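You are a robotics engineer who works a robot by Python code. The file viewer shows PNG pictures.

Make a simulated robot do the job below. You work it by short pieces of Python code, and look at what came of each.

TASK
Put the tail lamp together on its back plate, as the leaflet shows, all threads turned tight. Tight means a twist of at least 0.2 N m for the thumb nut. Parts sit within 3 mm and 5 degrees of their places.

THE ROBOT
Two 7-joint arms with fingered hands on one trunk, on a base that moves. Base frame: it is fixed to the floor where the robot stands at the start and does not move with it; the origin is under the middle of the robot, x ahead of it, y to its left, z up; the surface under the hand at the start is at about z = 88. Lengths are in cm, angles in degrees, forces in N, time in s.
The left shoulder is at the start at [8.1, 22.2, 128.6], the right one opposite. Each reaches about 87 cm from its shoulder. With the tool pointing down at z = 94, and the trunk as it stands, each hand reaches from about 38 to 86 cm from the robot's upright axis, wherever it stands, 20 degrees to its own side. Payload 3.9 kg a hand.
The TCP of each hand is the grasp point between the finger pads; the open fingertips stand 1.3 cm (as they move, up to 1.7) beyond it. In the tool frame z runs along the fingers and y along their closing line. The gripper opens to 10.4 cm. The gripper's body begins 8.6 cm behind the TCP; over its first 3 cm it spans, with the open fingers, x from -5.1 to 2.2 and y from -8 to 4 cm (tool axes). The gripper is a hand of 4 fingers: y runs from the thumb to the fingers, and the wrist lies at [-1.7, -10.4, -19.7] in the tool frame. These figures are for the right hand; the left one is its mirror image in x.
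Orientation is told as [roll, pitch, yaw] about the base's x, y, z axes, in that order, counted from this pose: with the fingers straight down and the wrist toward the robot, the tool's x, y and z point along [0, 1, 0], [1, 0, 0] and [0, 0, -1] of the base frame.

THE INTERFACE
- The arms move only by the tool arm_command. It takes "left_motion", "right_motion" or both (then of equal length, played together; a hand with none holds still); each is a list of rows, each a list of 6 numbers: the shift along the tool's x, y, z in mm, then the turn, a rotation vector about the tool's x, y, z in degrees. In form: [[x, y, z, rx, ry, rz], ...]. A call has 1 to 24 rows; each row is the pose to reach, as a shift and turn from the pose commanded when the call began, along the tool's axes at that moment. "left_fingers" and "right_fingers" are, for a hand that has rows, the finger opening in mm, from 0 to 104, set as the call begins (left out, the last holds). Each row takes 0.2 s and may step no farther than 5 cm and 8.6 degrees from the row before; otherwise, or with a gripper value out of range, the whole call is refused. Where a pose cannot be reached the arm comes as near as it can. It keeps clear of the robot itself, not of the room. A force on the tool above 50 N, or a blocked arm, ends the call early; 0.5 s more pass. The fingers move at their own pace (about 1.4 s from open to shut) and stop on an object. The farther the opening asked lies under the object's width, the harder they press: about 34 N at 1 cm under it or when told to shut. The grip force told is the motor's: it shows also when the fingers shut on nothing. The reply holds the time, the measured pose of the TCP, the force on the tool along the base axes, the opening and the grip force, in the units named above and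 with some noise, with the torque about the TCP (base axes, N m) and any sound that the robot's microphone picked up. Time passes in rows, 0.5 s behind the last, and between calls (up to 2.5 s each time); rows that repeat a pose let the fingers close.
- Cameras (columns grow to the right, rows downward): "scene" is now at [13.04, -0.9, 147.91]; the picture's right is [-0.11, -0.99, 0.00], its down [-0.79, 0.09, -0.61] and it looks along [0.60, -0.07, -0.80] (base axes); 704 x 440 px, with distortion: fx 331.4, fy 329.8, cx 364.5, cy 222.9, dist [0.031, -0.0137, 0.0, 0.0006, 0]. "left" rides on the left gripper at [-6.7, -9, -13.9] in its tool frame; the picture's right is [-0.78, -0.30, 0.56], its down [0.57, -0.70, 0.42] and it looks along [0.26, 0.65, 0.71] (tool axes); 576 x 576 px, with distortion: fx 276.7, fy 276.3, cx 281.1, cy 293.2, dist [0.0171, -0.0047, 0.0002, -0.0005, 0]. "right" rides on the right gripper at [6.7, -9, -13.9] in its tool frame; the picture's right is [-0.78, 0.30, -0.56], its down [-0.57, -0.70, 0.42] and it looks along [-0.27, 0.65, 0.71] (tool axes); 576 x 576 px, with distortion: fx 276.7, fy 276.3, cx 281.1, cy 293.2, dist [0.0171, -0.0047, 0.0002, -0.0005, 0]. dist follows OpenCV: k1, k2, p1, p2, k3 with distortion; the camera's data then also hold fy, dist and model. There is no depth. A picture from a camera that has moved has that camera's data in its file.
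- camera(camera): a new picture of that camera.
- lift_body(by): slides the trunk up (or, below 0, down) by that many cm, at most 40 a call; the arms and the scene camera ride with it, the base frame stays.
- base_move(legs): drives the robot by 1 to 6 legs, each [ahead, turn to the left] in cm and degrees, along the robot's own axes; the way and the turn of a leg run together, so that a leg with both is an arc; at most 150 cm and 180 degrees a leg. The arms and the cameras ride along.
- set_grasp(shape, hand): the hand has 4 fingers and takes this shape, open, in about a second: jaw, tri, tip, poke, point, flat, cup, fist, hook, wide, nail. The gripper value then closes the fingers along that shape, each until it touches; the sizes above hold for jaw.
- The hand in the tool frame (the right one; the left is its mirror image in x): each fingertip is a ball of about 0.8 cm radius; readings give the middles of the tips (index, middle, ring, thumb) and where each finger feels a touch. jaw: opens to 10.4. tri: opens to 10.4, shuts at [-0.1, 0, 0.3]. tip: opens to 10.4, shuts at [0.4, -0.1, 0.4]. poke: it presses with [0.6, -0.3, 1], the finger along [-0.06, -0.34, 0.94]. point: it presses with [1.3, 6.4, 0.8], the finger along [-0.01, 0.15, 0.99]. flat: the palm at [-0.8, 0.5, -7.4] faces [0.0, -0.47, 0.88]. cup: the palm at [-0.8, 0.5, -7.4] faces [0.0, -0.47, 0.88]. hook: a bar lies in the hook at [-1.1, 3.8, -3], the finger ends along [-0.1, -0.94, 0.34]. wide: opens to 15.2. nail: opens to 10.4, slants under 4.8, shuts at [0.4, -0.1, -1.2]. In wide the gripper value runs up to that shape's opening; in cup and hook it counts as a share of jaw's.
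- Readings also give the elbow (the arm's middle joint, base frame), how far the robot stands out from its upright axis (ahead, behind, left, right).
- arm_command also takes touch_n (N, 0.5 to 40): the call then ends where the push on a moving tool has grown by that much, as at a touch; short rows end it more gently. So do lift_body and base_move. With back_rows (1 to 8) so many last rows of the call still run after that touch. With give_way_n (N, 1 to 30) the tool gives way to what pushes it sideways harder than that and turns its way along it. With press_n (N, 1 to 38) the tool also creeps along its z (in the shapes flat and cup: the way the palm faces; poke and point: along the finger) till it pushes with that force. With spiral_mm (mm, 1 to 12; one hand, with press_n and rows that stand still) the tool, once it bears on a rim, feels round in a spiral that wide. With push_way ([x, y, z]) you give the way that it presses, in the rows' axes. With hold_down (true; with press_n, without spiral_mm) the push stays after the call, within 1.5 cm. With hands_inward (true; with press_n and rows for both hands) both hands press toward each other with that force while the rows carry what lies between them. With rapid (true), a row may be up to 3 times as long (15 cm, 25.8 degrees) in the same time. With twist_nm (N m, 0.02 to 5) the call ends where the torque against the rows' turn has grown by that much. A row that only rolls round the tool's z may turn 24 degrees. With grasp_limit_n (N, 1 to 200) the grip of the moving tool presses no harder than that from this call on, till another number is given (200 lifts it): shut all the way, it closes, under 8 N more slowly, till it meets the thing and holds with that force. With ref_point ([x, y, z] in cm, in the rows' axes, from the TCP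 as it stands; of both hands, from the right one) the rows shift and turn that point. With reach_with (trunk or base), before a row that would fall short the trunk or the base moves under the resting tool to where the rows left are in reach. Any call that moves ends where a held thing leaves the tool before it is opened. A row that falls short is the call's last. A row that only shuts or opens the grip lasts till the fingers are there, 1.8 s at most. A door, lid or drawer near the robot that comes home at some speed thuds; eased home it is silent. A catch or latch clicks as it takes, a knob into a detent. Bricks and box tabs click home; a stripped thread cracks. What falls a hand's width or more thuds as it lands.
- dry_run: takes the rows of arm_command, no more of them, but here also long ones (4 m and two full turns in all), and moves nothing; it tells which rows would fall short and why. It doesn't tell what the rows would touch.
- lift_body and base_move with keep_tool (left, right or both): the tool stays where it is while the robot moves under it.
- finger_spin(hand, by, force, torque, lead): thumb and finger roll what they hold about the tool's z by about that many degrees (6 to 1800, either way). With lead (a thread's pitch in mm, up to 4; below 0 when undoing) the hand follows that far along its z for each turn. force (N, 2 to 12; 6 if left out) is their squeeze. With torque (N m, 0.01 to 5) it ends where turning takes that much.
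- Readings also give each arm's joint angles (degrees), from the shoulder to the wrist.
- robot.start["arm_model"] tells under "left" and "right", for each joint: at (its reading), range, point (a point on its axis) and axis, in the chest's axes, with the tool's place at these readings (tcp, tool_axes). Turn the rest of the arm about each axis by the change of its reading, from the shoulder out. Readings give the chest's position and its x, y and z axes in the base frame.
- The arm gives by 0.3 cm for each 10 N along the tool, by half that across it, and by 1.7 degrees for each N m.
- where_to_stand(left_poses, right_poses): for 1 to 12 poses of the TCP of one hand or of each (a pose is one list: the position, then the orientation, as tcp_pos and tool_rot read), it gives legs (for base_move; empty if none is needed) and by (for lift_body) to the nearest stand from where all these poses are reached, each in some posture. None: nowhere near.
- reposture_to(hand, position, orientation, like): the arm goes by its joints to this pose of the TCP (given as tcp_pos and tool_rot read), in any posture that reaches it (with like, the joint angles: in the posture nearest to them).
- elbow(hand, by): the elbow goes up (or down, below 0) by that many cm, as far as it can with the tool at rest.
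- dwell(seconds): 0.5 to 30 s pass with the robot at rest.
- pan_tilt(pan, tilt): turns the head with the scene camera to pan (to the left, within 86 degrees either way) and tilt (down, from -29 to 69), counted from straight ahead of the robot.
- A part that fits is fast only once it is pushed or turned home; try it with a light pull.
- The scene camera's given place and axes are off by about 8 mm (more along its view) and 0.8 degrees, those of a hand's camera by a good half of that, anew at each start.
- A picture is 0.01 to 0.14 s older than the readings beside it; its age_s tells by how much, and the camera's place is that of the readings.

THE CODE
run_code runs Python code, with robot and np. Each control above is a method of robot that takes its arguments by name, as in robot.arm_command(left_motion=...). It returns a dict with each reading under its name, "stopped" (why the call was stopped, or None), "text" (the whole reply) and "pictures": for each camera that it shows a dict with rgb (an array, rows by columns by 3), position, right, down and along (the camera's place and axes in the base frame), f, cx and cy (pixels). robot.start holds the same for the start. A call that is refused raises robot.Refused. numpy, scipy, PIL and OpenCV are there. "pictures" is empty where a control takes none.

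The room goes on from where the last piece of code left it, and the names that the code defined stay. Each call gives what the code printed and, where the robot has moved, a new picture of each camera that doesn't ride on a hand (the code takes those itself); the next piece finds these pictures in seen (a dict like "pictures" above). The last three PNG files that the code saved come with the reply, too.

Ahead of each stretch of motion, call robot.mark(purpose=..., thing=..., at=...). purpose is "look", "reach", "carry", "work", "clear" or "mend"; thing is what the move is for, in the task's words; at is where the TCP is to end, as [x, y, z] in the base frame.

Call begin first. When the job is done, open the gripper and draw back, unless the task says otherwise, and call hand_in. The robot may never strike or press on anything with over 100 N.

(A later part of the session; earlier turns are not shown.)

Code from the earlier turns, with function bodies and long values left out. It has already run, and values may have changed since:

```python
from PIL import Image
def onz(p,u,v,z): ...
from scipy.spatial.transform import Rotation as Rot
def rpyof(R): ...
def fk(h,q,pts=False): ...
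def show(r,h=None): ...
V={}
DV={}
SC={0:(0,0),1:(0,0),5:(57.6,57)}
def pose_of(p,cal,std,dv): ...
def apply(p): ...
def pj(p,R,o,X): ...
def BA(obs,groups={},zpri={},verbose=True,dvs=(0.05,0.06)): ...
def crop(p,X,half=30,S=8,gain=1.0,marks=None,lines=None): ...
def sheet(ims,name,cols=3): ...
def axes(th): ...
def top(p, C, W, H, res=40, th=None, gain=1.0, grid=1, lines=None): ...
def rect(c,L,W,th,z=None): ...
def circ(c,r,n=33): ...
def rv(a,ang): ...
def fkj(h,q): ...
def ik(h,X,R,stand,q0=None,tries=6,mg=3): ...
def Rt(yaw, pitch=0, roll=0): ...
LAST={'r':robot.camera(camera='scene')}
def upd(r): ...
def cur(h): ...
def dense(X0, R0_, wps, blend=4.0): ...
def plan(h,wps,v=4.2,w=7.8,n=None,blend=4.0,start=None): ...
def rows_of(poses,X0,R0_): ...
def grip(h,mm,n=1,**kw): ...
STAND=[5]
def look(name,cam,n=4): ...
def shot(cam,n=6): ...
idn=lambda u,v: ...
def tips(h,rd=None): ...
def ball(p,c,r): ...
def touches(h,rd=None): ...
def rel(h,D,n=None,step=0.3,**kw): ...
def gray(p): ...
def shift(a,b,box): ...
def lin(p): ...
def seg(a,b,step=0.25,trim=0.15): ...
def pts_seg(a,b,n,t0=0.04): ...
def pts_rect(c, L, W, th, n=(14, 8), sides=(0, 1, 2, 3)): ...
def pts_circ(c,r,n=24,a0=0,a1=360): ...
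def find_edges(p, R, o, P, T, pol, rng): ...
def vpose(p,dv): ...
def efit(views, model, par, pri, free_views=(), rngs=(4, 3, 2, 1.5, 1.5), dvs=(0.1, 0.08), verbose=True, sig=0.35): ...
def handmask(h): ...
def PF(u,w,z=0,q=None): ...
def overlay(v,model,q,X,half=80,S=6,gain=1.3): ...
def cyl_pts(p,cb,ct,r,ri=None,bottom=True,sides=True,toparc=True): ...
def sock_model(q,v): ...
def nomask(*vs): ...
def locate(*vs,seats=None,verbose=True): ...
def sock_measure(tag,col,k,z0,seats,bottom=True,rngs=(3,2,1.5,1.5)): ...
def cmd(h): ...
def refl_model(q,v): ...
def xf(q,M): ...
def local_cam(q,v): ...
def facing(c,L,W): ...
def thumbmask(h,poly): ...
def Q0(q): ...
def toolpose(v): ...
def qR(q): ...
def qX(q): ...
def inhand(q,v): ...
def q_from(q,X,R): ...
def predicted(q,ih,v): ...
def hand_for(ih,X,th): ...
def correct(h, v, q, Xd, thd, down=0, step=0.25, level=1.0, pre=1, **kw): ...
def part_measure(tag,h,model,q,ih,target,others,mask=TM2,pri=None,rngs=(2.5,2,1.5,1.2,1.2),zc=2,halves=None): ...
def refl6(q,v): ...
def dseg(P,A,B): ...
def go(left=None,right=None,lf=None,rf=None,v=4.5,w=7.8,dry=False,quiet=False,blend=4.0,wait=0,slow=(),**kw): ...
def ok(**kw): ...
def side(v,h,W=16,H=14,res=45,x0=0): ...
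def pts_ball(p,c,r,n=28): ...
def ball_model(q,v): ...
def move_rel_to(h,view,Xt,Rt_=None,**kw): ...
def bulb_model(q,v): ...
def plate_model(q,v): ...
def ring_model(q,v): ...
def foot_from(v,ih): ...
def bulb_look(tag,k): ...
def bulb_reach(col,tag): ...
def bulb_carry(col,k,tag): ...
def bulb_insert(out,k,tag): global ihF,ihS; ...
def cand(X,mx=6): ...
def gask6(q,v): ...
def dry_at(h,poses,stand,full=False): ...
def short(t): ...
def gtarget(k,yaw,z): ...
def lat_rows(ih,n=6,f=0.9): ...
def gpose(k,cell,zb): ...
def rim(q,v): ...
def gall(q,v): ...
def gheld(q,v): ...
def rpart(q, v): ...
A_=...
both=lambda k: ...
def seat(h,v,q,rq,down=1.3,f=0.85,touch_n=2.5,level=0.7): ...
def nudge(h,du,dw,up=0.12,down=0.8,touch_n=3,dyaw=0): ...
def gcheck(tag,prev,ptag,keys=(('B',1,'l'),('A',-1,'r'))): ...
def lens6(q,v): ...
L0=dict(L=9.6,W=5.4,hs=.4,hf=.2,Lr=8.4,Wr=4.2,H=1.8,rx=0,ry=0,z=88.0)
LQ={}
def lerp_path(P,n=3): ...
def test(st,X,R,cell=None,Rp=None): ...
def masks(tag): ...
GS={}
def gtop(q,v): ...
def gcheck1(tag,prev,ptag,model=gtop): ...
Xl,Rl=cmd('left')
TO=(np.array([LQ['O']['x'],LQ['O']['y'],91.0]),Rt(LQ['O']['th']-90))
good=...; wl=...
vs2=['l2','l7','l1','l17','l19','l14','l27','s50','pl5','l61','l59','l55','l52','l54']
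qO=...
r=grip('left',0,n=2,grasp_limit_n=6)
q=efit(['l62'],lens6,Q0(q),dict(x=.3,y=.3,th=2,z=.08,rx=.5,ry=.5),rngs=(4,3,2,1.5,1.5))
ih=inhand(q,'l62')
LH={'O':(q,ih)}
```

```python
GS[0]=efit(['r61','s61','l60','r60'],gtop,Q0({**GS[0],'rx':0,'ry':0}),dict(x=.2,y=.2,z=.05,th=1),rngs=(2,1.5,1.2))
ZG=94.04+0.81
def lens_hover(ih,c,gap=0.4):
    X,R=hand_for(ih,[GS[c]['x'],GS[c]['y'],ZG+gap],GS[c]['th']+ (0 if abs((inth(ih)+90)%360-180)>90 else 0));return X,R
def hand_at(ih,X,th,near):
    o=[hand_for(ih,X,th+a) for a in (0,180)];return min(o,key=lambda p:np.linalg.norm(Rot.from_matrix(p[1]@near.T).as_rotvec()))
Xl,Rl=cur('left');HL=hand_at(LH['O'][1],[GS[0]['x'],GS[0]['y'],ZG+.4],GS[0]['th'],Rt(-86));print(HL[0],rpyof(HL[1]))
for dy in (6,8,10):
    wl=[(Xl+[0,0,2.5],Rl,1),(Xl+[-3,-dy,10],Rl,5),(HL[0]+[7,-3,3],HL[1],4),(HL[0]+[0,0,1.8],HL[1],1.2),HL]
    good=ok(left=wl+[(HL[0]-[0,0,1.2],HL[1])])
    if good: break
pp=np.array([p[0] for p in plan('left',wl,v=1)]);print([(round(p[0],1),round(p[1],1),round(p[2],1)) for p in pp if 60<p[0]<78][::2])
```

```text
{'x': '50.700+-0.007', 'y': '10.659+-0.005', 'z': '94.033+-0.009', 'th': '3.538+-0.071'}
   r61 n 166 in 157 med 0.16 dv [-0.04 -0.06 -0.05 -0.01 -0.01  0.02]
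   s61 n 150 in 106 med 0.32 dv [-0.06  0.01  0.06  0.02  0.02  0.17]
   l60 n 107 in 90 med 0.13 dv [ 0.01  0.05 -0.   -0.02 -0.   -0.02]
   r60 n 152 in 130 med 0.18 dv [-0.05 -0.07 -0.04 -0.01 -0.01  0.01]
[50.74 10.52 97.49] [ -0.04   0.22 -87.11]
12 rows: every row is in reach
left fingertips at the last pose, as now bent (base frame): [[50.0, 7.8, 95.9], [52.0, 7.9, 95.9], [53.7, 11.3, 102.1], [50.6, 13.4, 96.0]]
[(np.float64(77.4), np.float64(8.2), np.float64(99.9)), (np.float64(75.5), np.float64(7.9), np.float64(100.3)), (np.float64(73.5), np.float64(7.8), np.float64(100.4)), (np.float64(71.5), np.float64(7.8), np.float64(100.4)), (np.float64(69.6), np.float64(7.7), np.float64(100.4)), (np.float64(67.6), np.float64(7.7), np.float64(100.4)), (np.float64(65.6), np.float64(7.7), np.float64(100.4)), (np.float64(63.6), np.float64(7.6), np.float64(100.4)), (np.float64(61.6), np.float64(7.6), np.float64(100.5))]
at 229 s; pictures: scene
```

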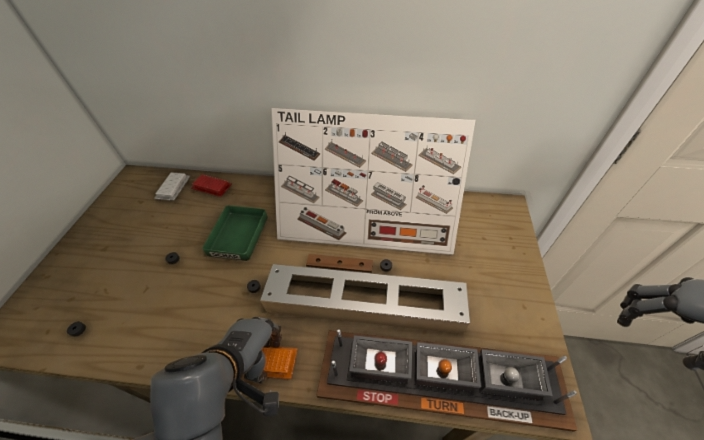

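```python
wl=[(Xl+[0,0,2.5],Rl,1),(Xl+[-2,-7,10.7],Rl,5),(HL[0]+[7,-3,3.4],HL[1],4),(HL[0]+[0,0,1.8],HL[1],1.2),HL]
def lens_measure(tag,k,c,prev=None,rngs=(3,2.5,2,1.5,1.2,1.2)):
    look('l'+tag,'left',8);look('r'+tag,'right',8);masks(tag);locate('l'+tag,'r'+tag,seats=[],verbose=False)
    q0=predicted(*LH[k],'l'+tag)
    q=efit(['l'+tag,'r'+tag],lens6,q0,dict(x=.2,y=.2,z=.15,th=1,rx=1,ry=1),rngs=rngs);LH[k]=(q,inhand(q,'l'+tag))
    print('pred-fit',qX(q0)-qX(q),'lens vs gasket',A_@(qX(q)-qX(GS[c])),'yaw',(q['th']-GS[c]['th']+90)%180-90,'gap',q['z']-ZG)
    m=lambda q_,v:lens6(q,v)+gtop(GS[c],v)
    sheet([overlay('l'+tag,m,q,(315,345),75,6,1.6),overlay('r'+tag,m,q,qX(q),56 if c>=0 else 90,8 if c>=0 else 5,1.6)],'a.png',2);return q
if ok(left=wl+[(HL[0]-[0,0,1.2],HL[1])]):
    robot.mark(purpose='carry',thing='orange lens',at=(HL[0]-[0,0,1]).round(1).tolist())
    r=go(left=wl,v=3.8,slow=['left'])
    q=lens_measure('63','O',0)
```

```text
12 rows: every row is in reach
left fingertips at the last pose, as now bent (base frame): [[50.0, 7.8, 95.9], [52.0, 7.9, 95.9], [53.7, 11.3, 102.1], [50.6, 13.4, 96.0]]
{'clock': 232.5, 'stopped': None, 'robot x, y, heading': [59.03, 44.84, -85.2], 'chest position': [58.95, 44.92, 134.1]}
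left pos [50.68 10.43 97.38] rot [ -0.3   0.3 -87.2] F [-0.1  0.3  0.5] T [ 0.02 -0.02 -0.04] gap 3.7 grip 5.7 q [  15.4    7.7  -77.1  112.5  -20.4 -100.2   75.5]
  > left_touch: [[-0.82, 2.06, 0.52], [1.08, 2.14, 0.5], -, [0.06, -2.27, 0.58]]
  > left joints allow a turn about the tool's z of: [290.0, -20.0]
  > stops so far: 1
17 rows; off by {'left': array([-0.06, -0.09, -0.11])} elbows [83.11, 31.08, 106.08] [23.14, 41.07, 109.43]
{'x': '50.675+-0.013', 'y': '10.601+-0.022', 'z': '95.099+-0.020', 'th': '3.563+-0.286', 'rx': '-0.825+-0.616', 'ry': '-0.522+-0.253'}
   l63 n 36 in 23 med 0.34 dv [ 0.04 -0.03 -0.05 -0.08 -0.05 -0.09]
   r63 n 35 in 28 med 0.09 dv [-0.03 -0.05 -0.06 -0.   -0.01  0.02]
pred-fit [-0.04 -0.05  0.09] lens vs gasket [-0.03 -0.06] yaw 0.025266167624138802 gap 0.2491496698080482
at 233 s; pictures: scene, a.png
```

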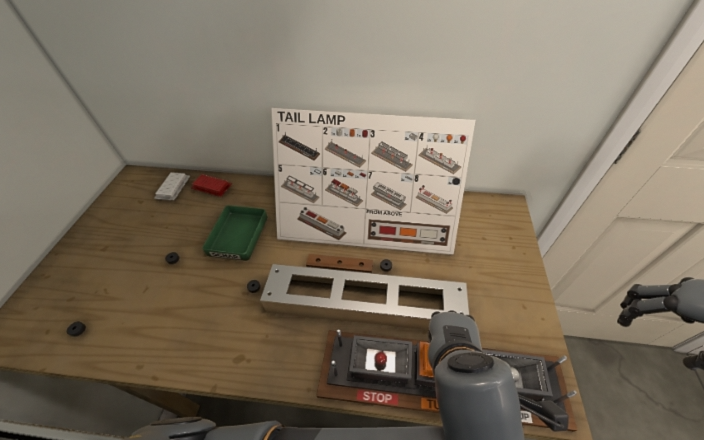

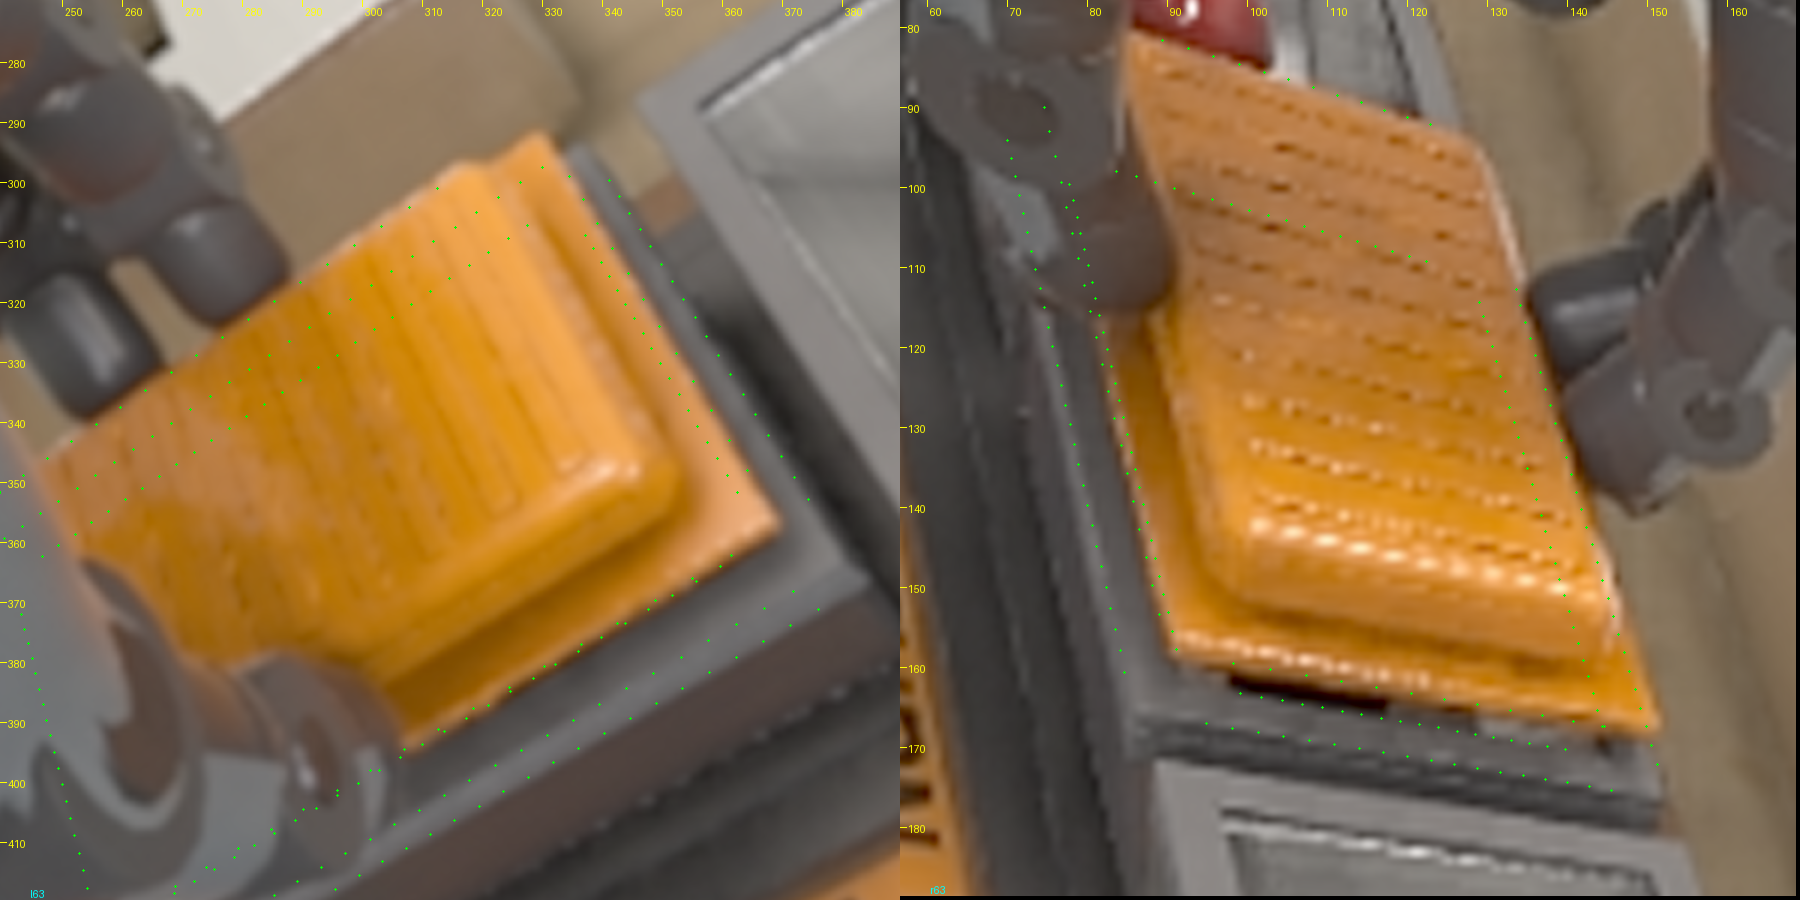

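```python
r=seat('left','l63',q,GS[0],down=1.2,f=0.7,level=0.3,touch_n=3)
q=lens_measure('64','O',0)
```

```text
{'clock': 234.7, 'stopped': "stopped in row 8 (left hand): the force on the tool changed by as much as was asked; the commanded pose now lies on the row's line, as far along as the tool got", 'robot x, y, heading': [59.03, 44.84, -85.2], 'chest position': [58.96, 44.95, 134.09]}
left pos [50.71 10.59 96.7 ] rot [ -0.3   0.3 -87.2] F [ 0.4 -0.4  1.1] T [ 0.03 -0.01  0.  ] gap 3.7 grip 6.1 q [ 14.9   8.1 -77.3 111.9 -20.7 -99.1  75.9]
  > left_touch: [[-0.94, 2.08, 0.48], [1.17, 2.11, 0.48], -, [0.03, -2.25, 0.53]]
  > left joints allow a turn about the tool's z of: [290.0, -30.0]
  > stops so far: 1
  > stopped in row 8 (left hand): the force on the tool changed by as much as was asked; the commanded pose now lies on the row's line, as far along as the tool got
{'x': '50.736+-0.012', 'y': '10.685+-0.018', 'z': '94.477+-0.016', 'th': '3.100+-0.254', 'rx': '-0.342+-0.510', 'ry': '0.782+-0.193'}
   l64 n 36 in 35 med 0.15 dv [ 0.01  0.06 -0.03 -0.04 -0.01 -0.05]
   r64 n 35 in 35 med 0.12 dv [-0.03 -0.06 -0.05 -0.   -0.01  0.01]
pred-fit [ 0.02 -0.   -0.1 ] lens vs gasket [0.04 0.02] yaw -0.43817363557023725 gap -0.3730047546539339
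at 235 s; pictures: scene, a.png
```

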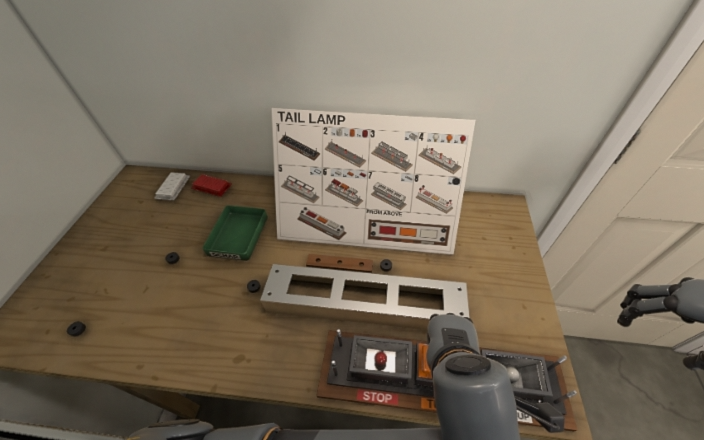

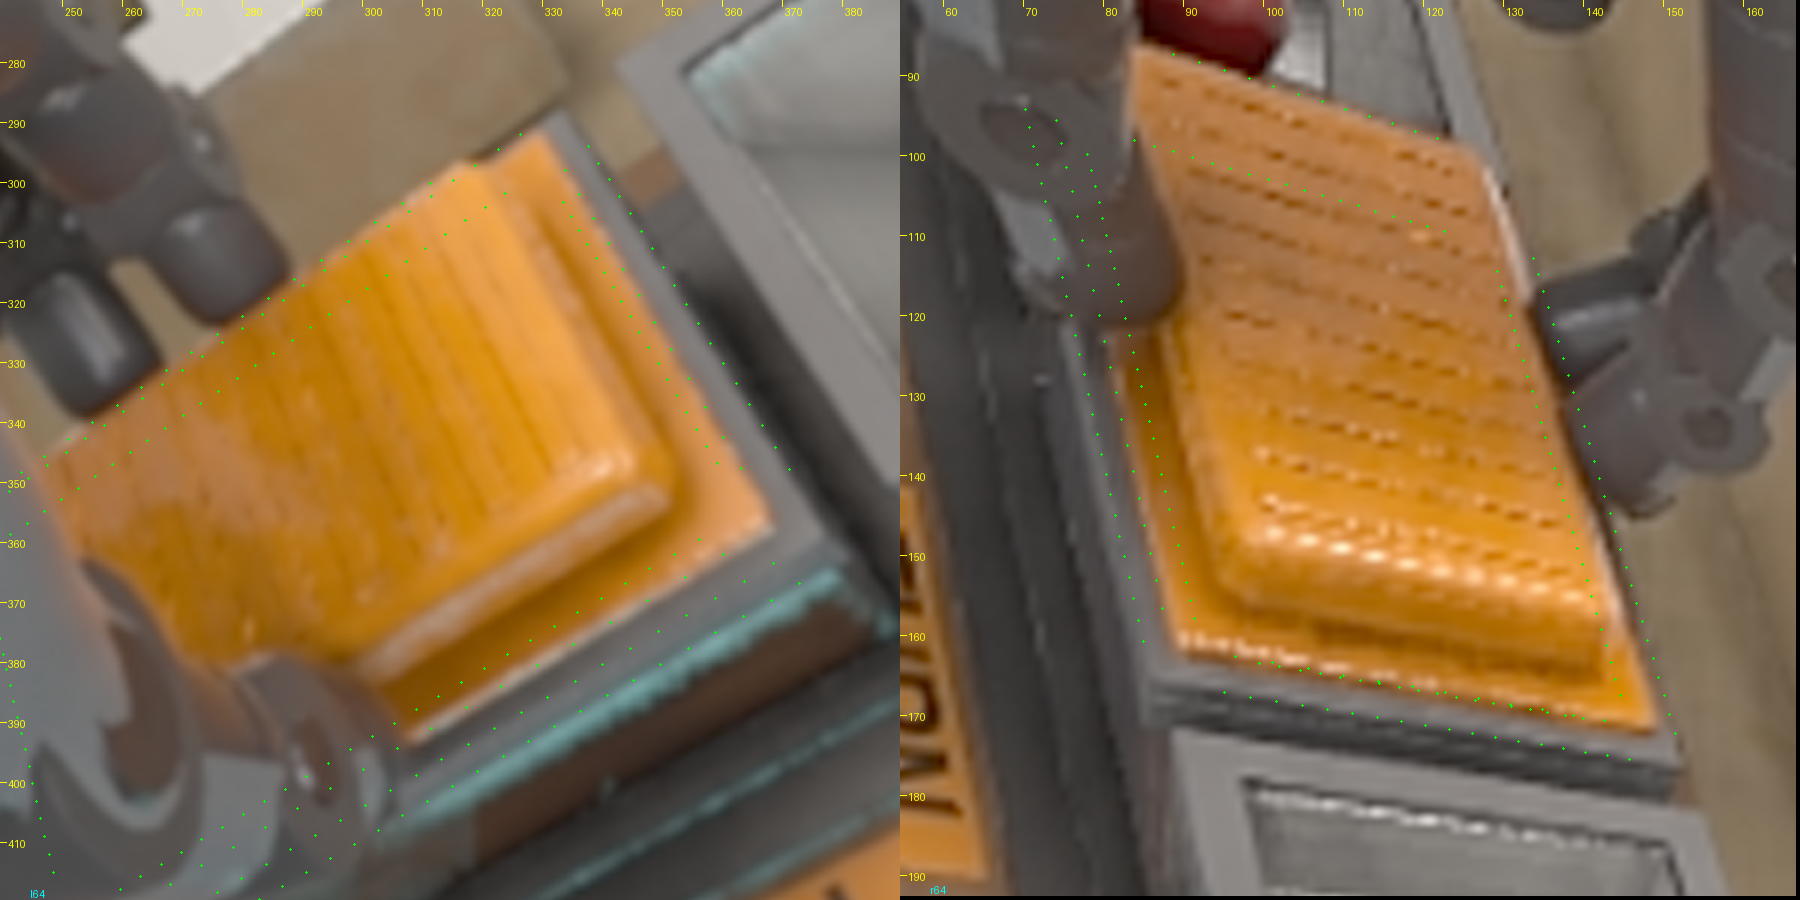

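```python
XR=np.array([LQ['R']['x']+.1,LQ['R']['y'],90.2]);XW=np.array([LQ['W']['x']+.1,LQ['W']['y'],90.2]);tR=LQ['R']['th'];tW=LQ['W']['th']
_,_,_=0,0,0
def test2(st,X,R):
    rd=LAST['r'];off=np.array([st[0]-rd['robot x, y, heading'][0],st[1]-rd['robot x, y, heading'][1],st[3]-rd['chest position'][2]])
    Xl,Rl=cur('left');P=[(Xl+[0,0,5]+off,Rl),(np.array([88,-2,103]),Rt(-80)),(X+[-3,8,9],R),(X,R)]
    return short(dry_at('left',lerp_path(P,3),st))
for st in [(59.6,38,-85.2,134.1),(59.6,38,-85.2,130),(59.6,38,-85.2,127),(59.5,39.5,-85.2,127)]:
    print(st,'red',[test2(st,XR,Rt(tR-90,p,r_)) for p,r_ in ((0,0),(3,-6),(3,-10))])
    print('    white',[test2(st,XW+[-.1*o,o,0],Rt(tW-90,p,r_)) for p,r_,o in ((3,8,1),(3,12,1.5),(3,16,1.5))])
```

```text
(59.6, 38, -85.2, 134.1) red ['arm is stretched 1.5 cm and 0.0 degrees', 'OK', 'OK']
    white ['arm is stretched 2.6 cm and 0.0 degrees', 'arm is stretched 0.9 cm and 0.0 degrees', 'OK']
(59.6, 38, -85.2, 130) red ['OK', 'OK', 'OK']
    white ['arm is stretched 0.9 cm and 0.0 degrees', 'OK', 'OK']
(59.6, 38, -85.2, 127) red ['OK', 'OK', 'OK']
    white ['OK', 'OK', 'OK']
(59.5, 39.5, -85.2, 127) red ['OK', 'OK', 'OK']
    white ['arm is stretched 1.7 cm and 0.0 degrees', 'OK', 'OK']
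at 235 s; pictures: scene
```

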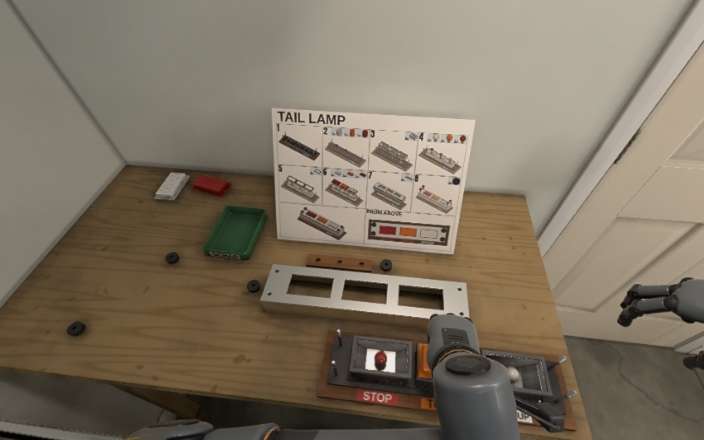

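```python
Xl,Rl=cmd('left')
robot.mark(purpose='clear',thing='orange lens',at=(Xl+[0,0,4.5]).round(1).tolist())
r=go(left=[(Xl+[0,0,4.5],Rl)],lf=54,wait=2,v=3.2)
look('l65','left',8);look('r65','right',8);look('s65','scene',6);masks('65');locate('l65','r65','s65',seats=[],verbose=False)
LS={0:efit(['l65','r65'],lens6,Q0(LH['O'][0]),dict(x=.2,y=.2,z=.15,th=1,rx=1,ry=1),rngs=(2.5,2,1.5,1.2))}
print('lens vs cell',A_@(qX(LS[0])-PF(0,0,0)),LS[0]['z']-ZG)
sheet([overlay('l65',lens6,LS[0],qX(LS[0]),75,6,1.6),overlay('r65',lens6,LS[0],qX(LS[0]),56,8,1.6)],'a.png',2)
if abs(LS[0]['z']-ZG+.39)<.12:
    robot.mark(purpose='reach',thing='red lens',at=XR.round(1).tolist())
    r=upd(robot.base_move(legs=[[7,0]]));show(r);STAND[0]=9;SC[9]=tuple(r['robot x, y, heading'][:2])
```

```text
{'clock': 237.1, 'stopped': None, 'robot x, y, heading': [59.03, 44.84, -85.2], 'chest position': [58.94, 44.93, 134.1]}
left pos [ 50.7   10.48 101.34] rot [ -0.3   0.3 -87.3] F [-0.5  0.  -1.1] T [0.01 0.01 0.01] gap 5.43 grip 0.0 q [  16.2    5.1  -75.3  116.4  -20.4 -105.8   71.8]
  > left joints allow a turn about the tool's z of: [290.0, -20.0]
  > stops so far: 1
6 rows; off by {'left': array([-0.05, -0.07,  0.09])} elbows [81.58, 30.75, 106.45] [23.14, 41.07, 109.43]
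{'x': '50.728+-0.015', 'y': '10.665+-0.014', 'z': '94.490+-0.017', 'th': '2.906+-0.192', 'rx': '-0.348+-0.559', 'ry': '0.811+-0.193'}
   l65 n 45 in 38 med 0.28 dv [-0.08 -0.03 -0.06 -0.01 -0.03  0.01]
   r65 n 44 in 44 med 0.11 dv [-0.03 -0.05 -0.06  0.   -0.01  0.02]
lens vs cell [-0.06  0.03] -0.3597829720020087
{'clock': 238.6, 'stopped': None, 'robot x, y, heading': [59.73, 38.11, -85.3], 'chest position': [59.61, 37.44, 134.1]}
left pos [ 51.33   3.16 101.15] rot [ -0.2   0.9 -87.3] F [-0.3  0.2 -0.7] T [0.05 0.04 0.01] gap 5.38 grip 0.1 q [  16.1    5.   -75.1  116.3  -20.  -105.8   71.7]
right pos [ 23.66  -2.33 104.69] rot [  0.2   0.1 -42.2] F [ 0.1 -0.1  0.6] T [0.03 0.   0.02] gap 6.57 grip 0.0 q [-16.2  25.4  31.4 132.7  66.4 -99.1 -40. ]
  > stops so far: 1
at 239 s; pictures: scene, a.png
```

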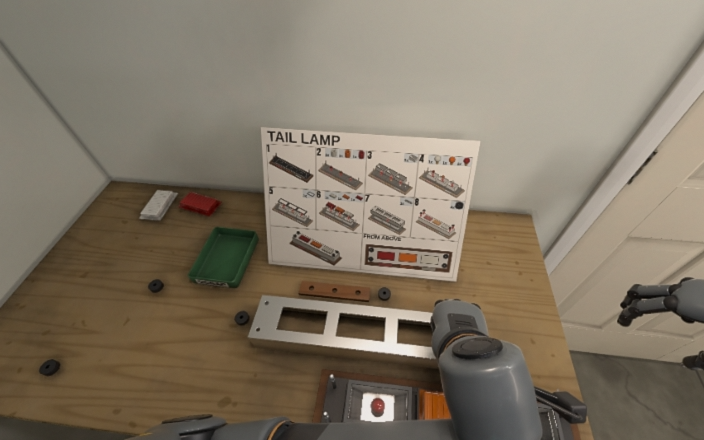

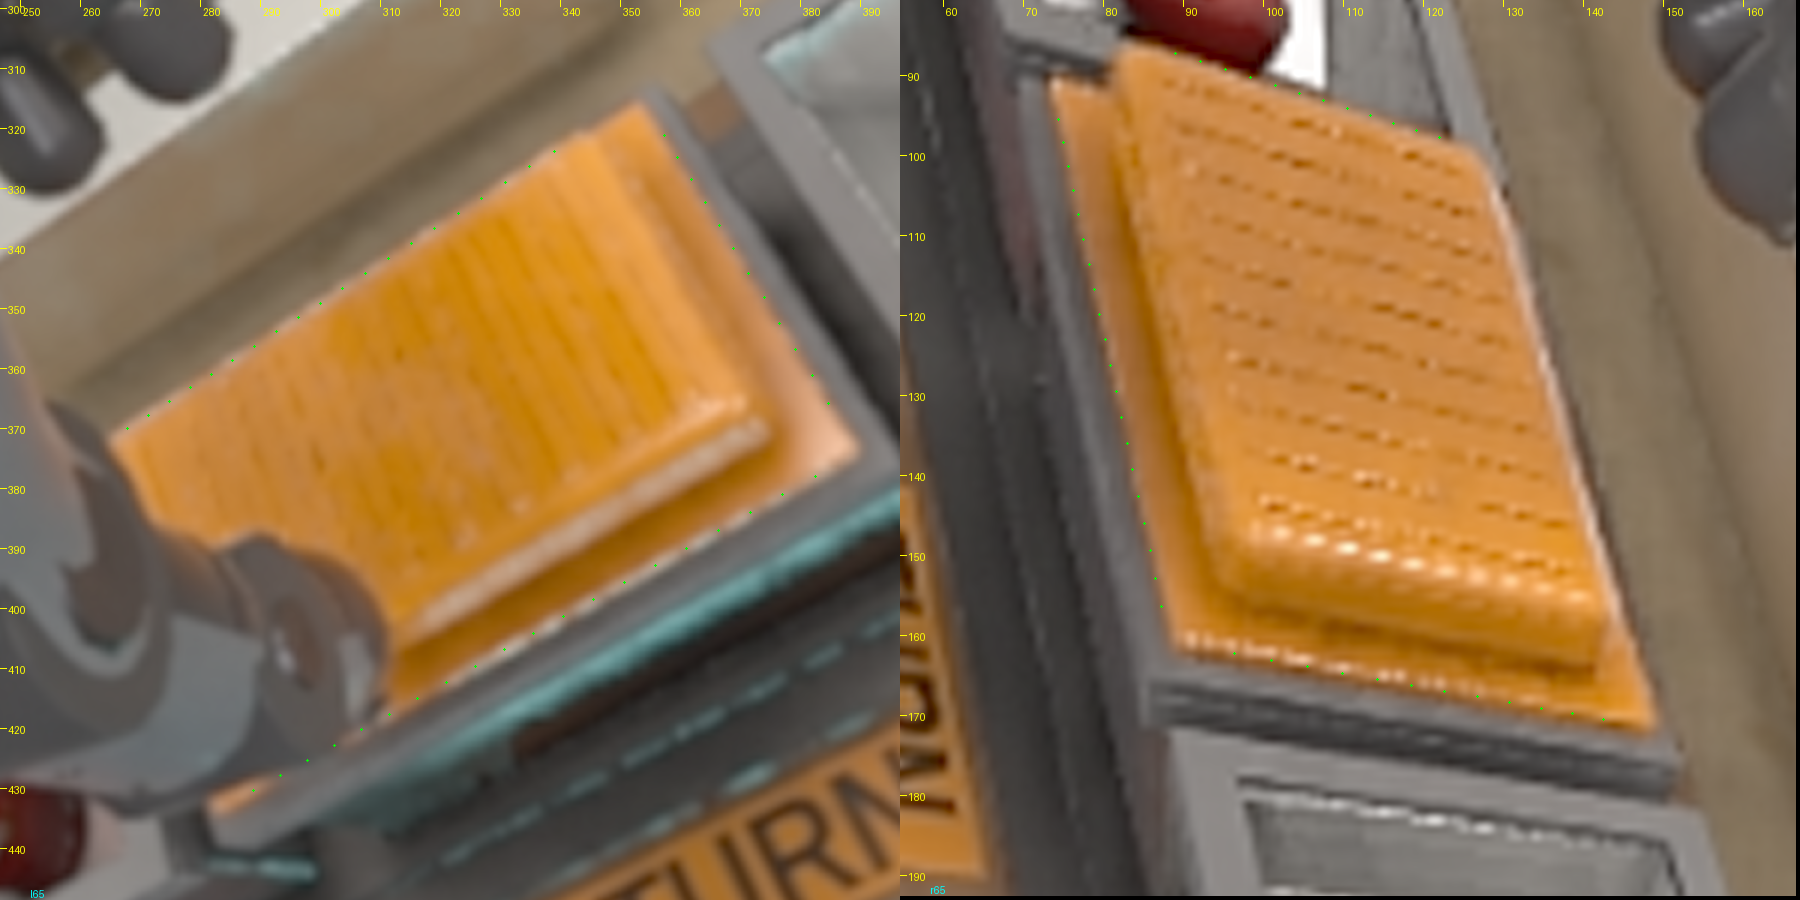

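```python
print('back edge',[onz(V['l57'],*uv,88).round(1) for uv in ((348,78),(460,128),(574,183))])
print('wall behind (same pixels, lower by 2)',onz(V['l57'],460,120,88).round(1))
RR=Rt(tR-90,1.5,-6);TR=(XR+[0,0,0.8],RR)
Xl,Rl=cmd('left');print(Xl)
wl=[((80,-2,102.5),Rt(-90),10),(TR[0]+[-9,13,9],Rt(-96,1,-4),8),(TR[0]+[0,1,3.5],RR,2),TR]
print(ok(left=wl+[(XR+[0.3,-0.4,-0.2],RR)]))
sheet([crop(V['r59'],PF(0,-4,9),60,7,1.6),crop(V['r64'],PF(0,-4,9),60,7,1.6)],'a.png',2)
X,R=toolpose('l64');sheet([crop(V['r64'],PF(0,-4,9),75,6,1.6,lines=[[X+R@[-1,y,z] for z in (1,-12)] for y in (4,5,6)])],'a.png',1)
```

```text
back edge [array([142.9, -32.7,  88. ]), array([125.3, -34. ,  88. ]), array([116.8, -34.4,  88. ])]
wall behind (same pixels, lower by 2) [126.  -34.5  88. ]
[ 51.35   3.54 101.24]
20 rows: every row is in reach
left fingertips at the last pose, as now bent (base frame): [[113.1, -31.8, 89.6], [115.2, -32.1, 89.7], [117.2, -28.1, 95.7], [115.3, -24.9, 89.6]]
True
at 239 s; pictures: scene, a.png
```

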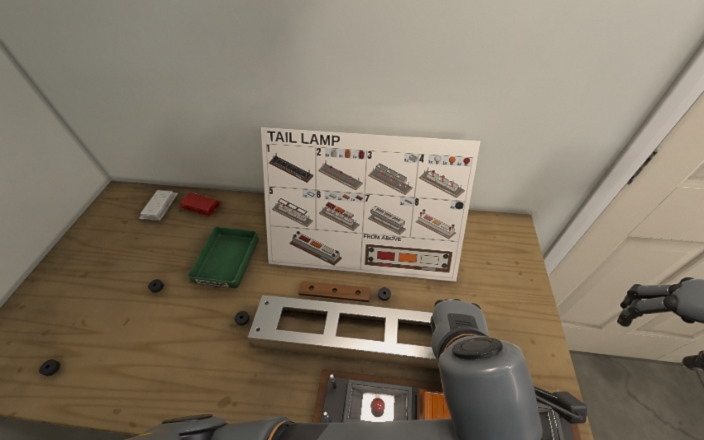

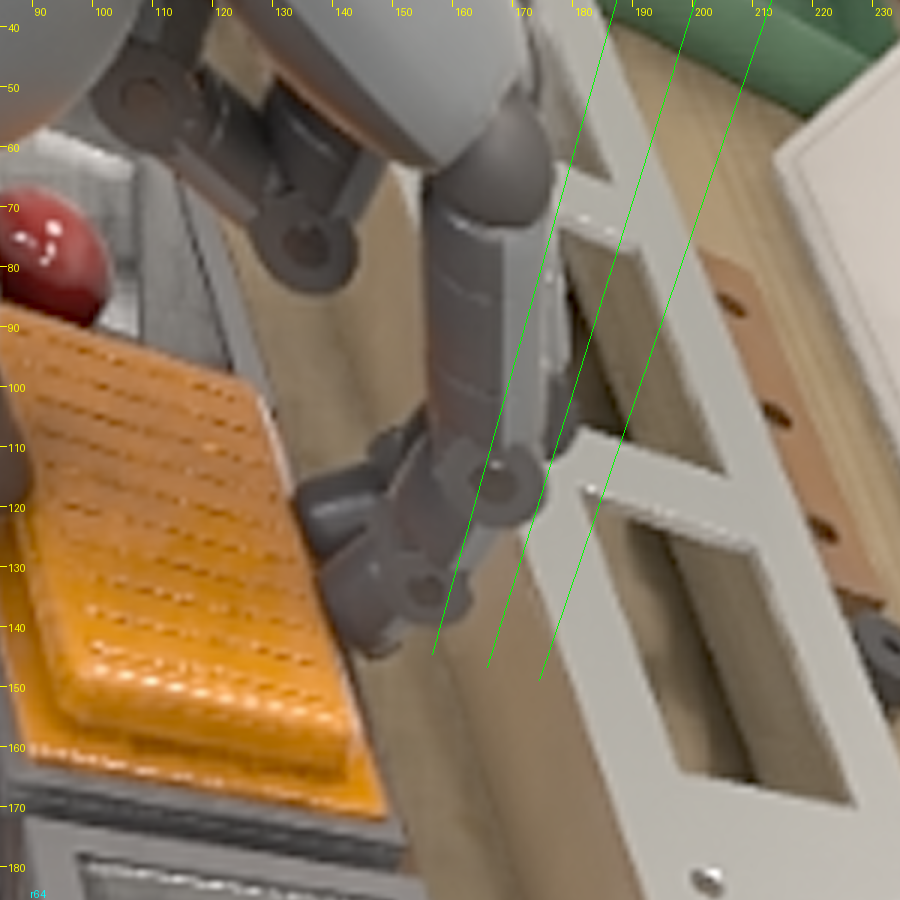

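```python
r=go(left=wl,lf=51,slow=['left'])
look('l66','left',8);look('r66','right',8);look('s66','scene',6);masks('66')
LQ['R']={**LQ['R'],**{k:L0[k] for k in 'L W hs hf Lr Wr H'.split()},'z':88.08}
q=efit(['l66'],lens6,Q0(LQ['R']),dict(x=.4,y=.4,th=2,z=.08),rngs=(6,4,3,2,1.5,1.5))
ih=inhand(q,'l66');print('in tool',ih[0],Rot.from_matrix(ih[1]).as_euler('zyx',degrees=True),'tcp(view)',toolpose('l66')[0],'base offset',qX(q)-toolpose('l66')[0],rpyof(toolpose('l66')[1]))
sheet([overlay('l66',lens6,q,qX(q),75,6,1.6),Image.fromarray(np.asarray(V['l66']['rgb']).astype(np.uint8)).resize((900,900),Image.BICUBIC)],'a.png',2)
```

```text
{'clock': 243.2, 'stopped': None, 'robot x, y, heading': [59.72, 38.14, -85.3], 'chest position': [59.64, 37.94, 134.23]}
left pos [114.29 -27.88  90.97] rot [   5.9   -1.3 -100. ] F [0.4 0.3 0.4] T [0.02 0.02 0.05] gap 5.11 grip 0.0 q [ 44.9  41.5 -27.6  33.6  71.8 -41.1 -36.5]
  > left joints allow a turn about the tool's z of: [0.0, 0.0]
  > stops so far: 1
22 rows; off by {'left': array([-0.09,  0.19, -0.03])} elbows [98.94, 11.46, 121.22] [23.57, 34.13, 109.15]
{'x': '114.567+-0.015', 'y': '-27.994+-0.041', 'th': '-8.570+-0.327', 'z': '87.909+-0.054'}
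   l66 n 38 in 32 med 0.32 dv None
in tool [-0.08 -0.19  3.08] [   1.22    5.93 -178.56] tcp(view) [114.31 -28.06  90.98] base offset [ 0.25  0.07 -3.07] [  5.93  -1.43 -99.94]
at 243 s; pictures: scene, a.png
```

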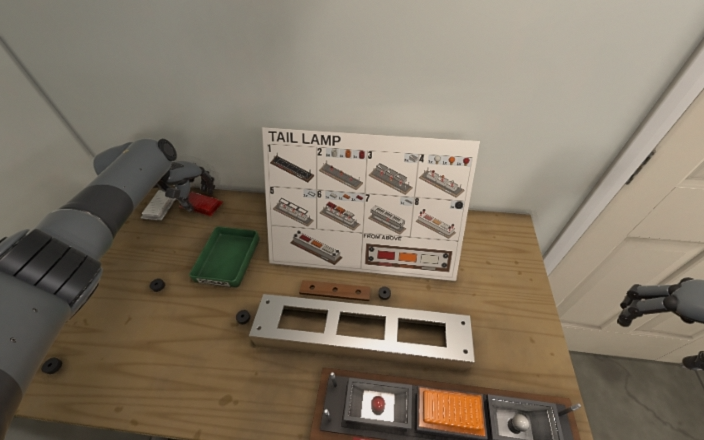

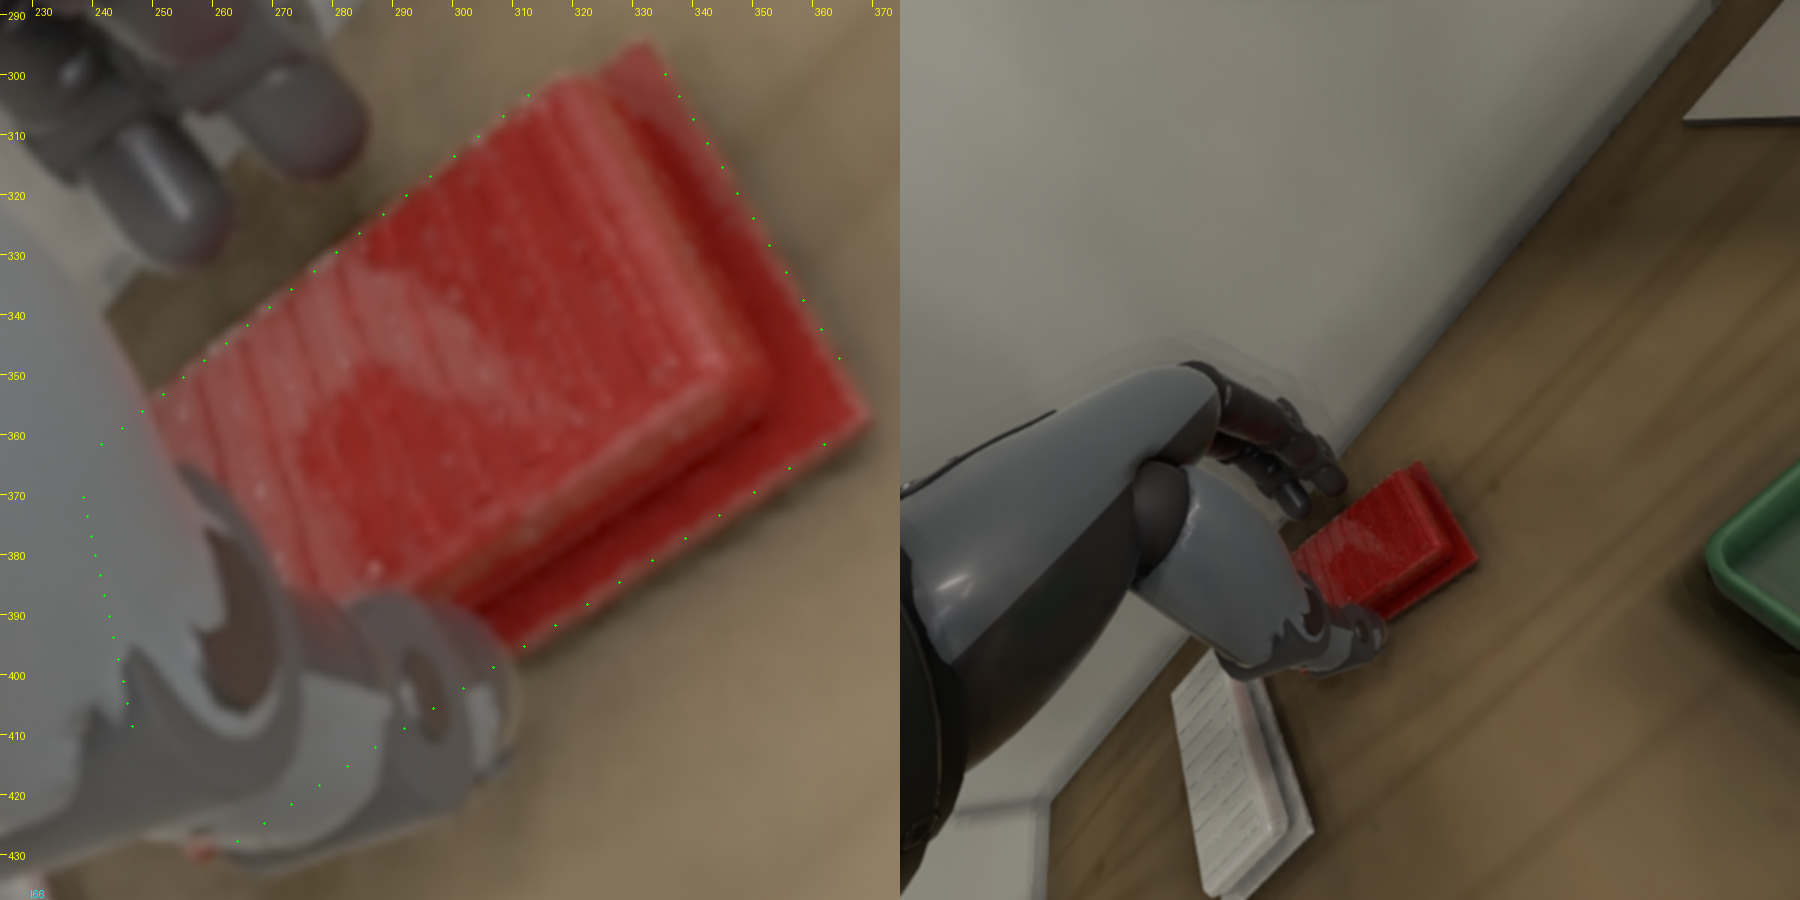

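```python
X,R=cur('left')
def small(h,D,yaw=0,n=3,**kw):
    X,R=cur(h);rows=[np.r_[10*R.T@(np.array([D[0]*min(1,s*1.6),D[1]*min(1,s*1.6),D[2]*s])),R.T@[0,0,yaw*min(1,s*1.6)]].round(3).tolist() for s in ([.45,.8,1] if n==3 else np.arange(1,n+1)/n)]
    r=upd(robot.arm_command(**{h+'_motion':rows},**kw));show(r,h);return r
r=small('left',[0.1,0.0,-0.92],1.0,touch_n=4)
r=grip('left',0,n=2,grasp_limit_n=6)
look('l67','left',8);masks('67')
q=efit(['l67'],lens6,Q0(q),dict(x=.3,y=.3,th=2,z=.08,rx=.5,ry=.5),rngs=(4,3,2,1.5,1.5))
ih=inhand(q,'l67');LH['R']=(q,ih);print('in tool',ih[0],Rot.from_matrix(ih[1]).as_euler('zyx',degrees=True),'tcp(view)',toolpose('l67')[0])
sheet([overlay('l67',lens6,q,qX(q),75,6,1.6)],'a.png',1)
```

```text
{'clock': 244.4, 'stopped': None, 'robot x, y, heading': [59.72, 38.14, -85.3], 'chest position': [59.63, 37.93, 134.23]}
left pos [114.45 -28.08  90.16] rot [  5.8  -1.5 -99.1] F [ 0.  -0.4  0. ] T [0.02 0.02 0.  ] gap 5.11 grip 0.0 q [ 47.4  39.4 -27.6  27.5  73.5 -39.8 -39.9]
  > left joints allow a turn about the tool's z of: [0.0, 0.0]
  > stops so far: 1
{'clock': 245.9, 'stopped': None, 'robot x, y, heading': [59.72, 38.14, -85.3], 'chest position': [59.65, 37.94, 134.23]}
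left pos [114.47 -28.05  90.14] rot [  5.8  -1.5 -99.1] F [ 0.7 -0.3  0.6] T [-0.02 -0.02  0.03] gap 3.87 grip 5.9 q [ 47.4  39.5 -27.6  27.6  73.5 -39.7 -39.9]
  > left_mean force: [-0.02, -0.01, 0.31]
  > left_touch: [[-0.89, 2.05, 0.41], [1.11, 2.01, 0.43], -, [0.01, -2.34, 0.27]]
  > right_mean force: [0.03, -0.03, -0.04]
  > left joints allow a turn about the tool's z of: [0.0, 0.0]
  > stops so far: 1
tips [[-0.93, 2.62, 0.46], [1.03, 2.69, 0.42], [3.02, -0.65, -6.0], [-0.06, -2.98, 0.31]]
{'x': '114.569+-0.018', 'y': '-27.999+-0.044', 'th': '-9.859+-0.397', 'z': '87.824+-0.053', 'rx': '0.282+-0.469', 'ry': '-0.066+-0.446'}
   l67 n 36 in 26 med 0.28 dv None
in tool [-0.11 -0.13  2.21] [  -0.89    5.74 -178.37] tcp(view) [114.45 -28.06  90.04]
at 246 s; pictures: scene, a.png
```

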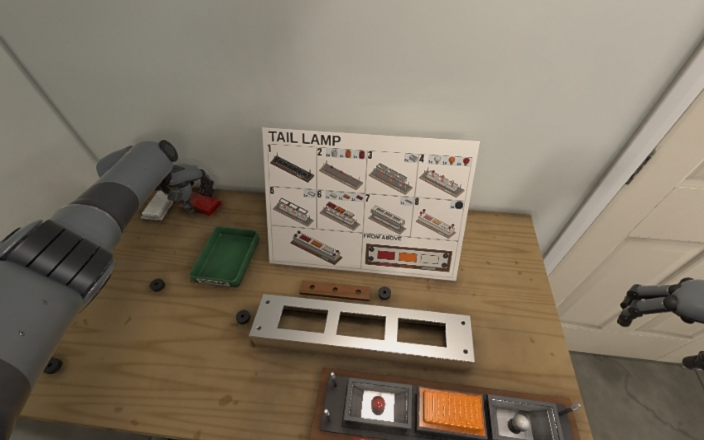

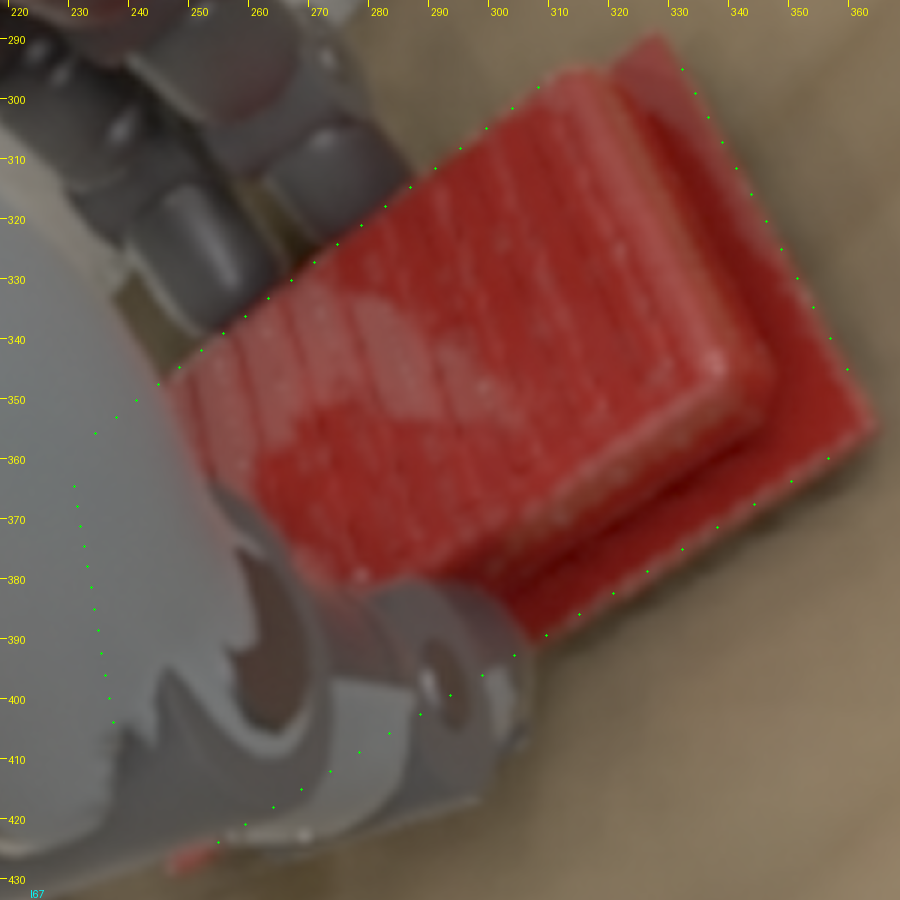

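```python
Xl,Rl=cur('left');HL=hand_at(LH['R'][1],[GS[1]['x'],GS[1]['y'],ZG+.4],GS[1]['th'],Rt(-86));print(HL[0],rpyof(HL[1]))
hd=np.radians(LAST['r']['robot x, y, heading'][2]);fw=np.array([np.cos(hd),np.sin(hd),0])
for back in (7,9,11):
    Hh=HL[0]+fw*back   # the place as seen from here after stepping back
    wl=[(Xl+[0,0.3,3],Rl,1),(Xl+[-6,12,11],Rl,6),((88,-3,102),HL[1],8),(Hh+[1,-1,3.5],HL[1])]
    print(back,short(go(left=wl+[(Hh+[0,0,1.5],HL[1],1),(Hh-[0,0,1.2],HL[1]),(Hh+[0,0,4],HL[1])],dry=True)['text']))
```

```text
[61.64 11.34 97.47] [  5.74  -1.62 -85.57]
19 rows: every row is in reach
left fingertips at the last pose, as now bent (base frame): [[61.6, 1.7, 101.1], [63.6, 1.8, 101.3], [64.5, 5.4, 107.7], [62.0, 7.3, 101.1]]
7 OK
19 rows: every row is in reach
left fingertips at the last pose, as now bent (base frame): [[61.7, -0.3, 101.1], [63.7, -0.2, 101.3], [64.7, 3.4, 107.7], [62.2, 5.4, 101.1]]
9 OK
19 rows: every row is in reach
left fingertips at the last pose, as now bent (base frame): [[61.9, -2.3, 101.1], [63.9, -2.2, 101.3], [64.8, 1.4, 107.7], [62.3, 3.4, 101.1]]
11 OK
at 246 s; pictures: scene
```

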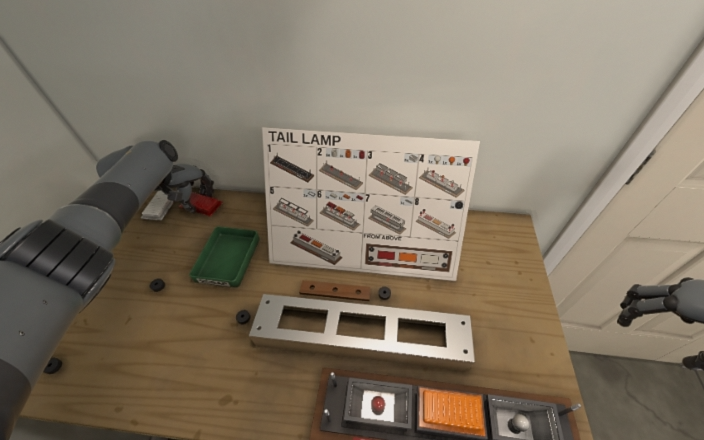

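```python
back=7.3;Hh=HL[0]+fw*back
wl=[(Xl+[0,0.3,3],Rl,1),(Xl+[-6,12,11],Rl,6),((88,-3,102),HL[1],8),(Hh+[0.3,0,3.3],HL[1])]
robot.mark(purpose='carry',thing='red lens',at=(HL[0]-[0,0,.8]).round(1).tolist())
r=go(left=wl,v=4.4)
if not r['stopped']:
    r=upd(robot.base_move(legs=[[-back,0]]));show(r,'left');STAND[0]=10;SC[10]=tuple(r['robot x, y, heading'][:2])
    print(cmd('left')[0])
```

```text
{'clock': 250.2, 'stopped': None, 'robot x, y, heading': [59.72, 38.14, -85.3], 'chest position': [59.62, 37.91, 134.02]}
left pos [ 62.69   4.14 100.72] rot [  5.6  -1.4 -85.8] F [-0.1  0.   0.2] T [0.01 0.   0.01] gap 3.86 grip 6.4 q [   7.8   20.9  -71.   130.3  -25.5 -104.9   64.1]
  > left_touch: [[-0.88, 2.1, 0.36], [1.04, 2.05, 0.61], -, [-0.03, -2.31, 0.3]]
  > left joints allow a turn about the tool's z of: [300.0, -40.0]
  > stops so far: 1
18 rows; off by {'left': array([ 0.15,  0.08, -0.05])} elbows [90.35, 28.33, 106.55] [23.59, 34.11, 109.0]
{'clock': 251.8, 'stopped': None, 'robot x, y, heading': [59.05, 45.3, -85.4], 'chest position': [59.04, 45.32, 134.06]}
left pos [ 62.06  11.24 100.88] rot [  5.7  -1.5 -85.8] F [-0.2 -0.4 -1. ] T [ 0.    0.01 -0.01] gap 3.84 grip 6.3 q [   7.8   20.8  -71.   130.3  -25.5 -104.8   64.2]
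  > left_touch: [[-0.89, 2.08, 0.41], [1.09, 2.11, 0.63], -, [0.05, -2.32, 0.29]]
  > stops so far: 1
[ 62.01  11.51 100.81]
at 252 s; pictures: scene
```

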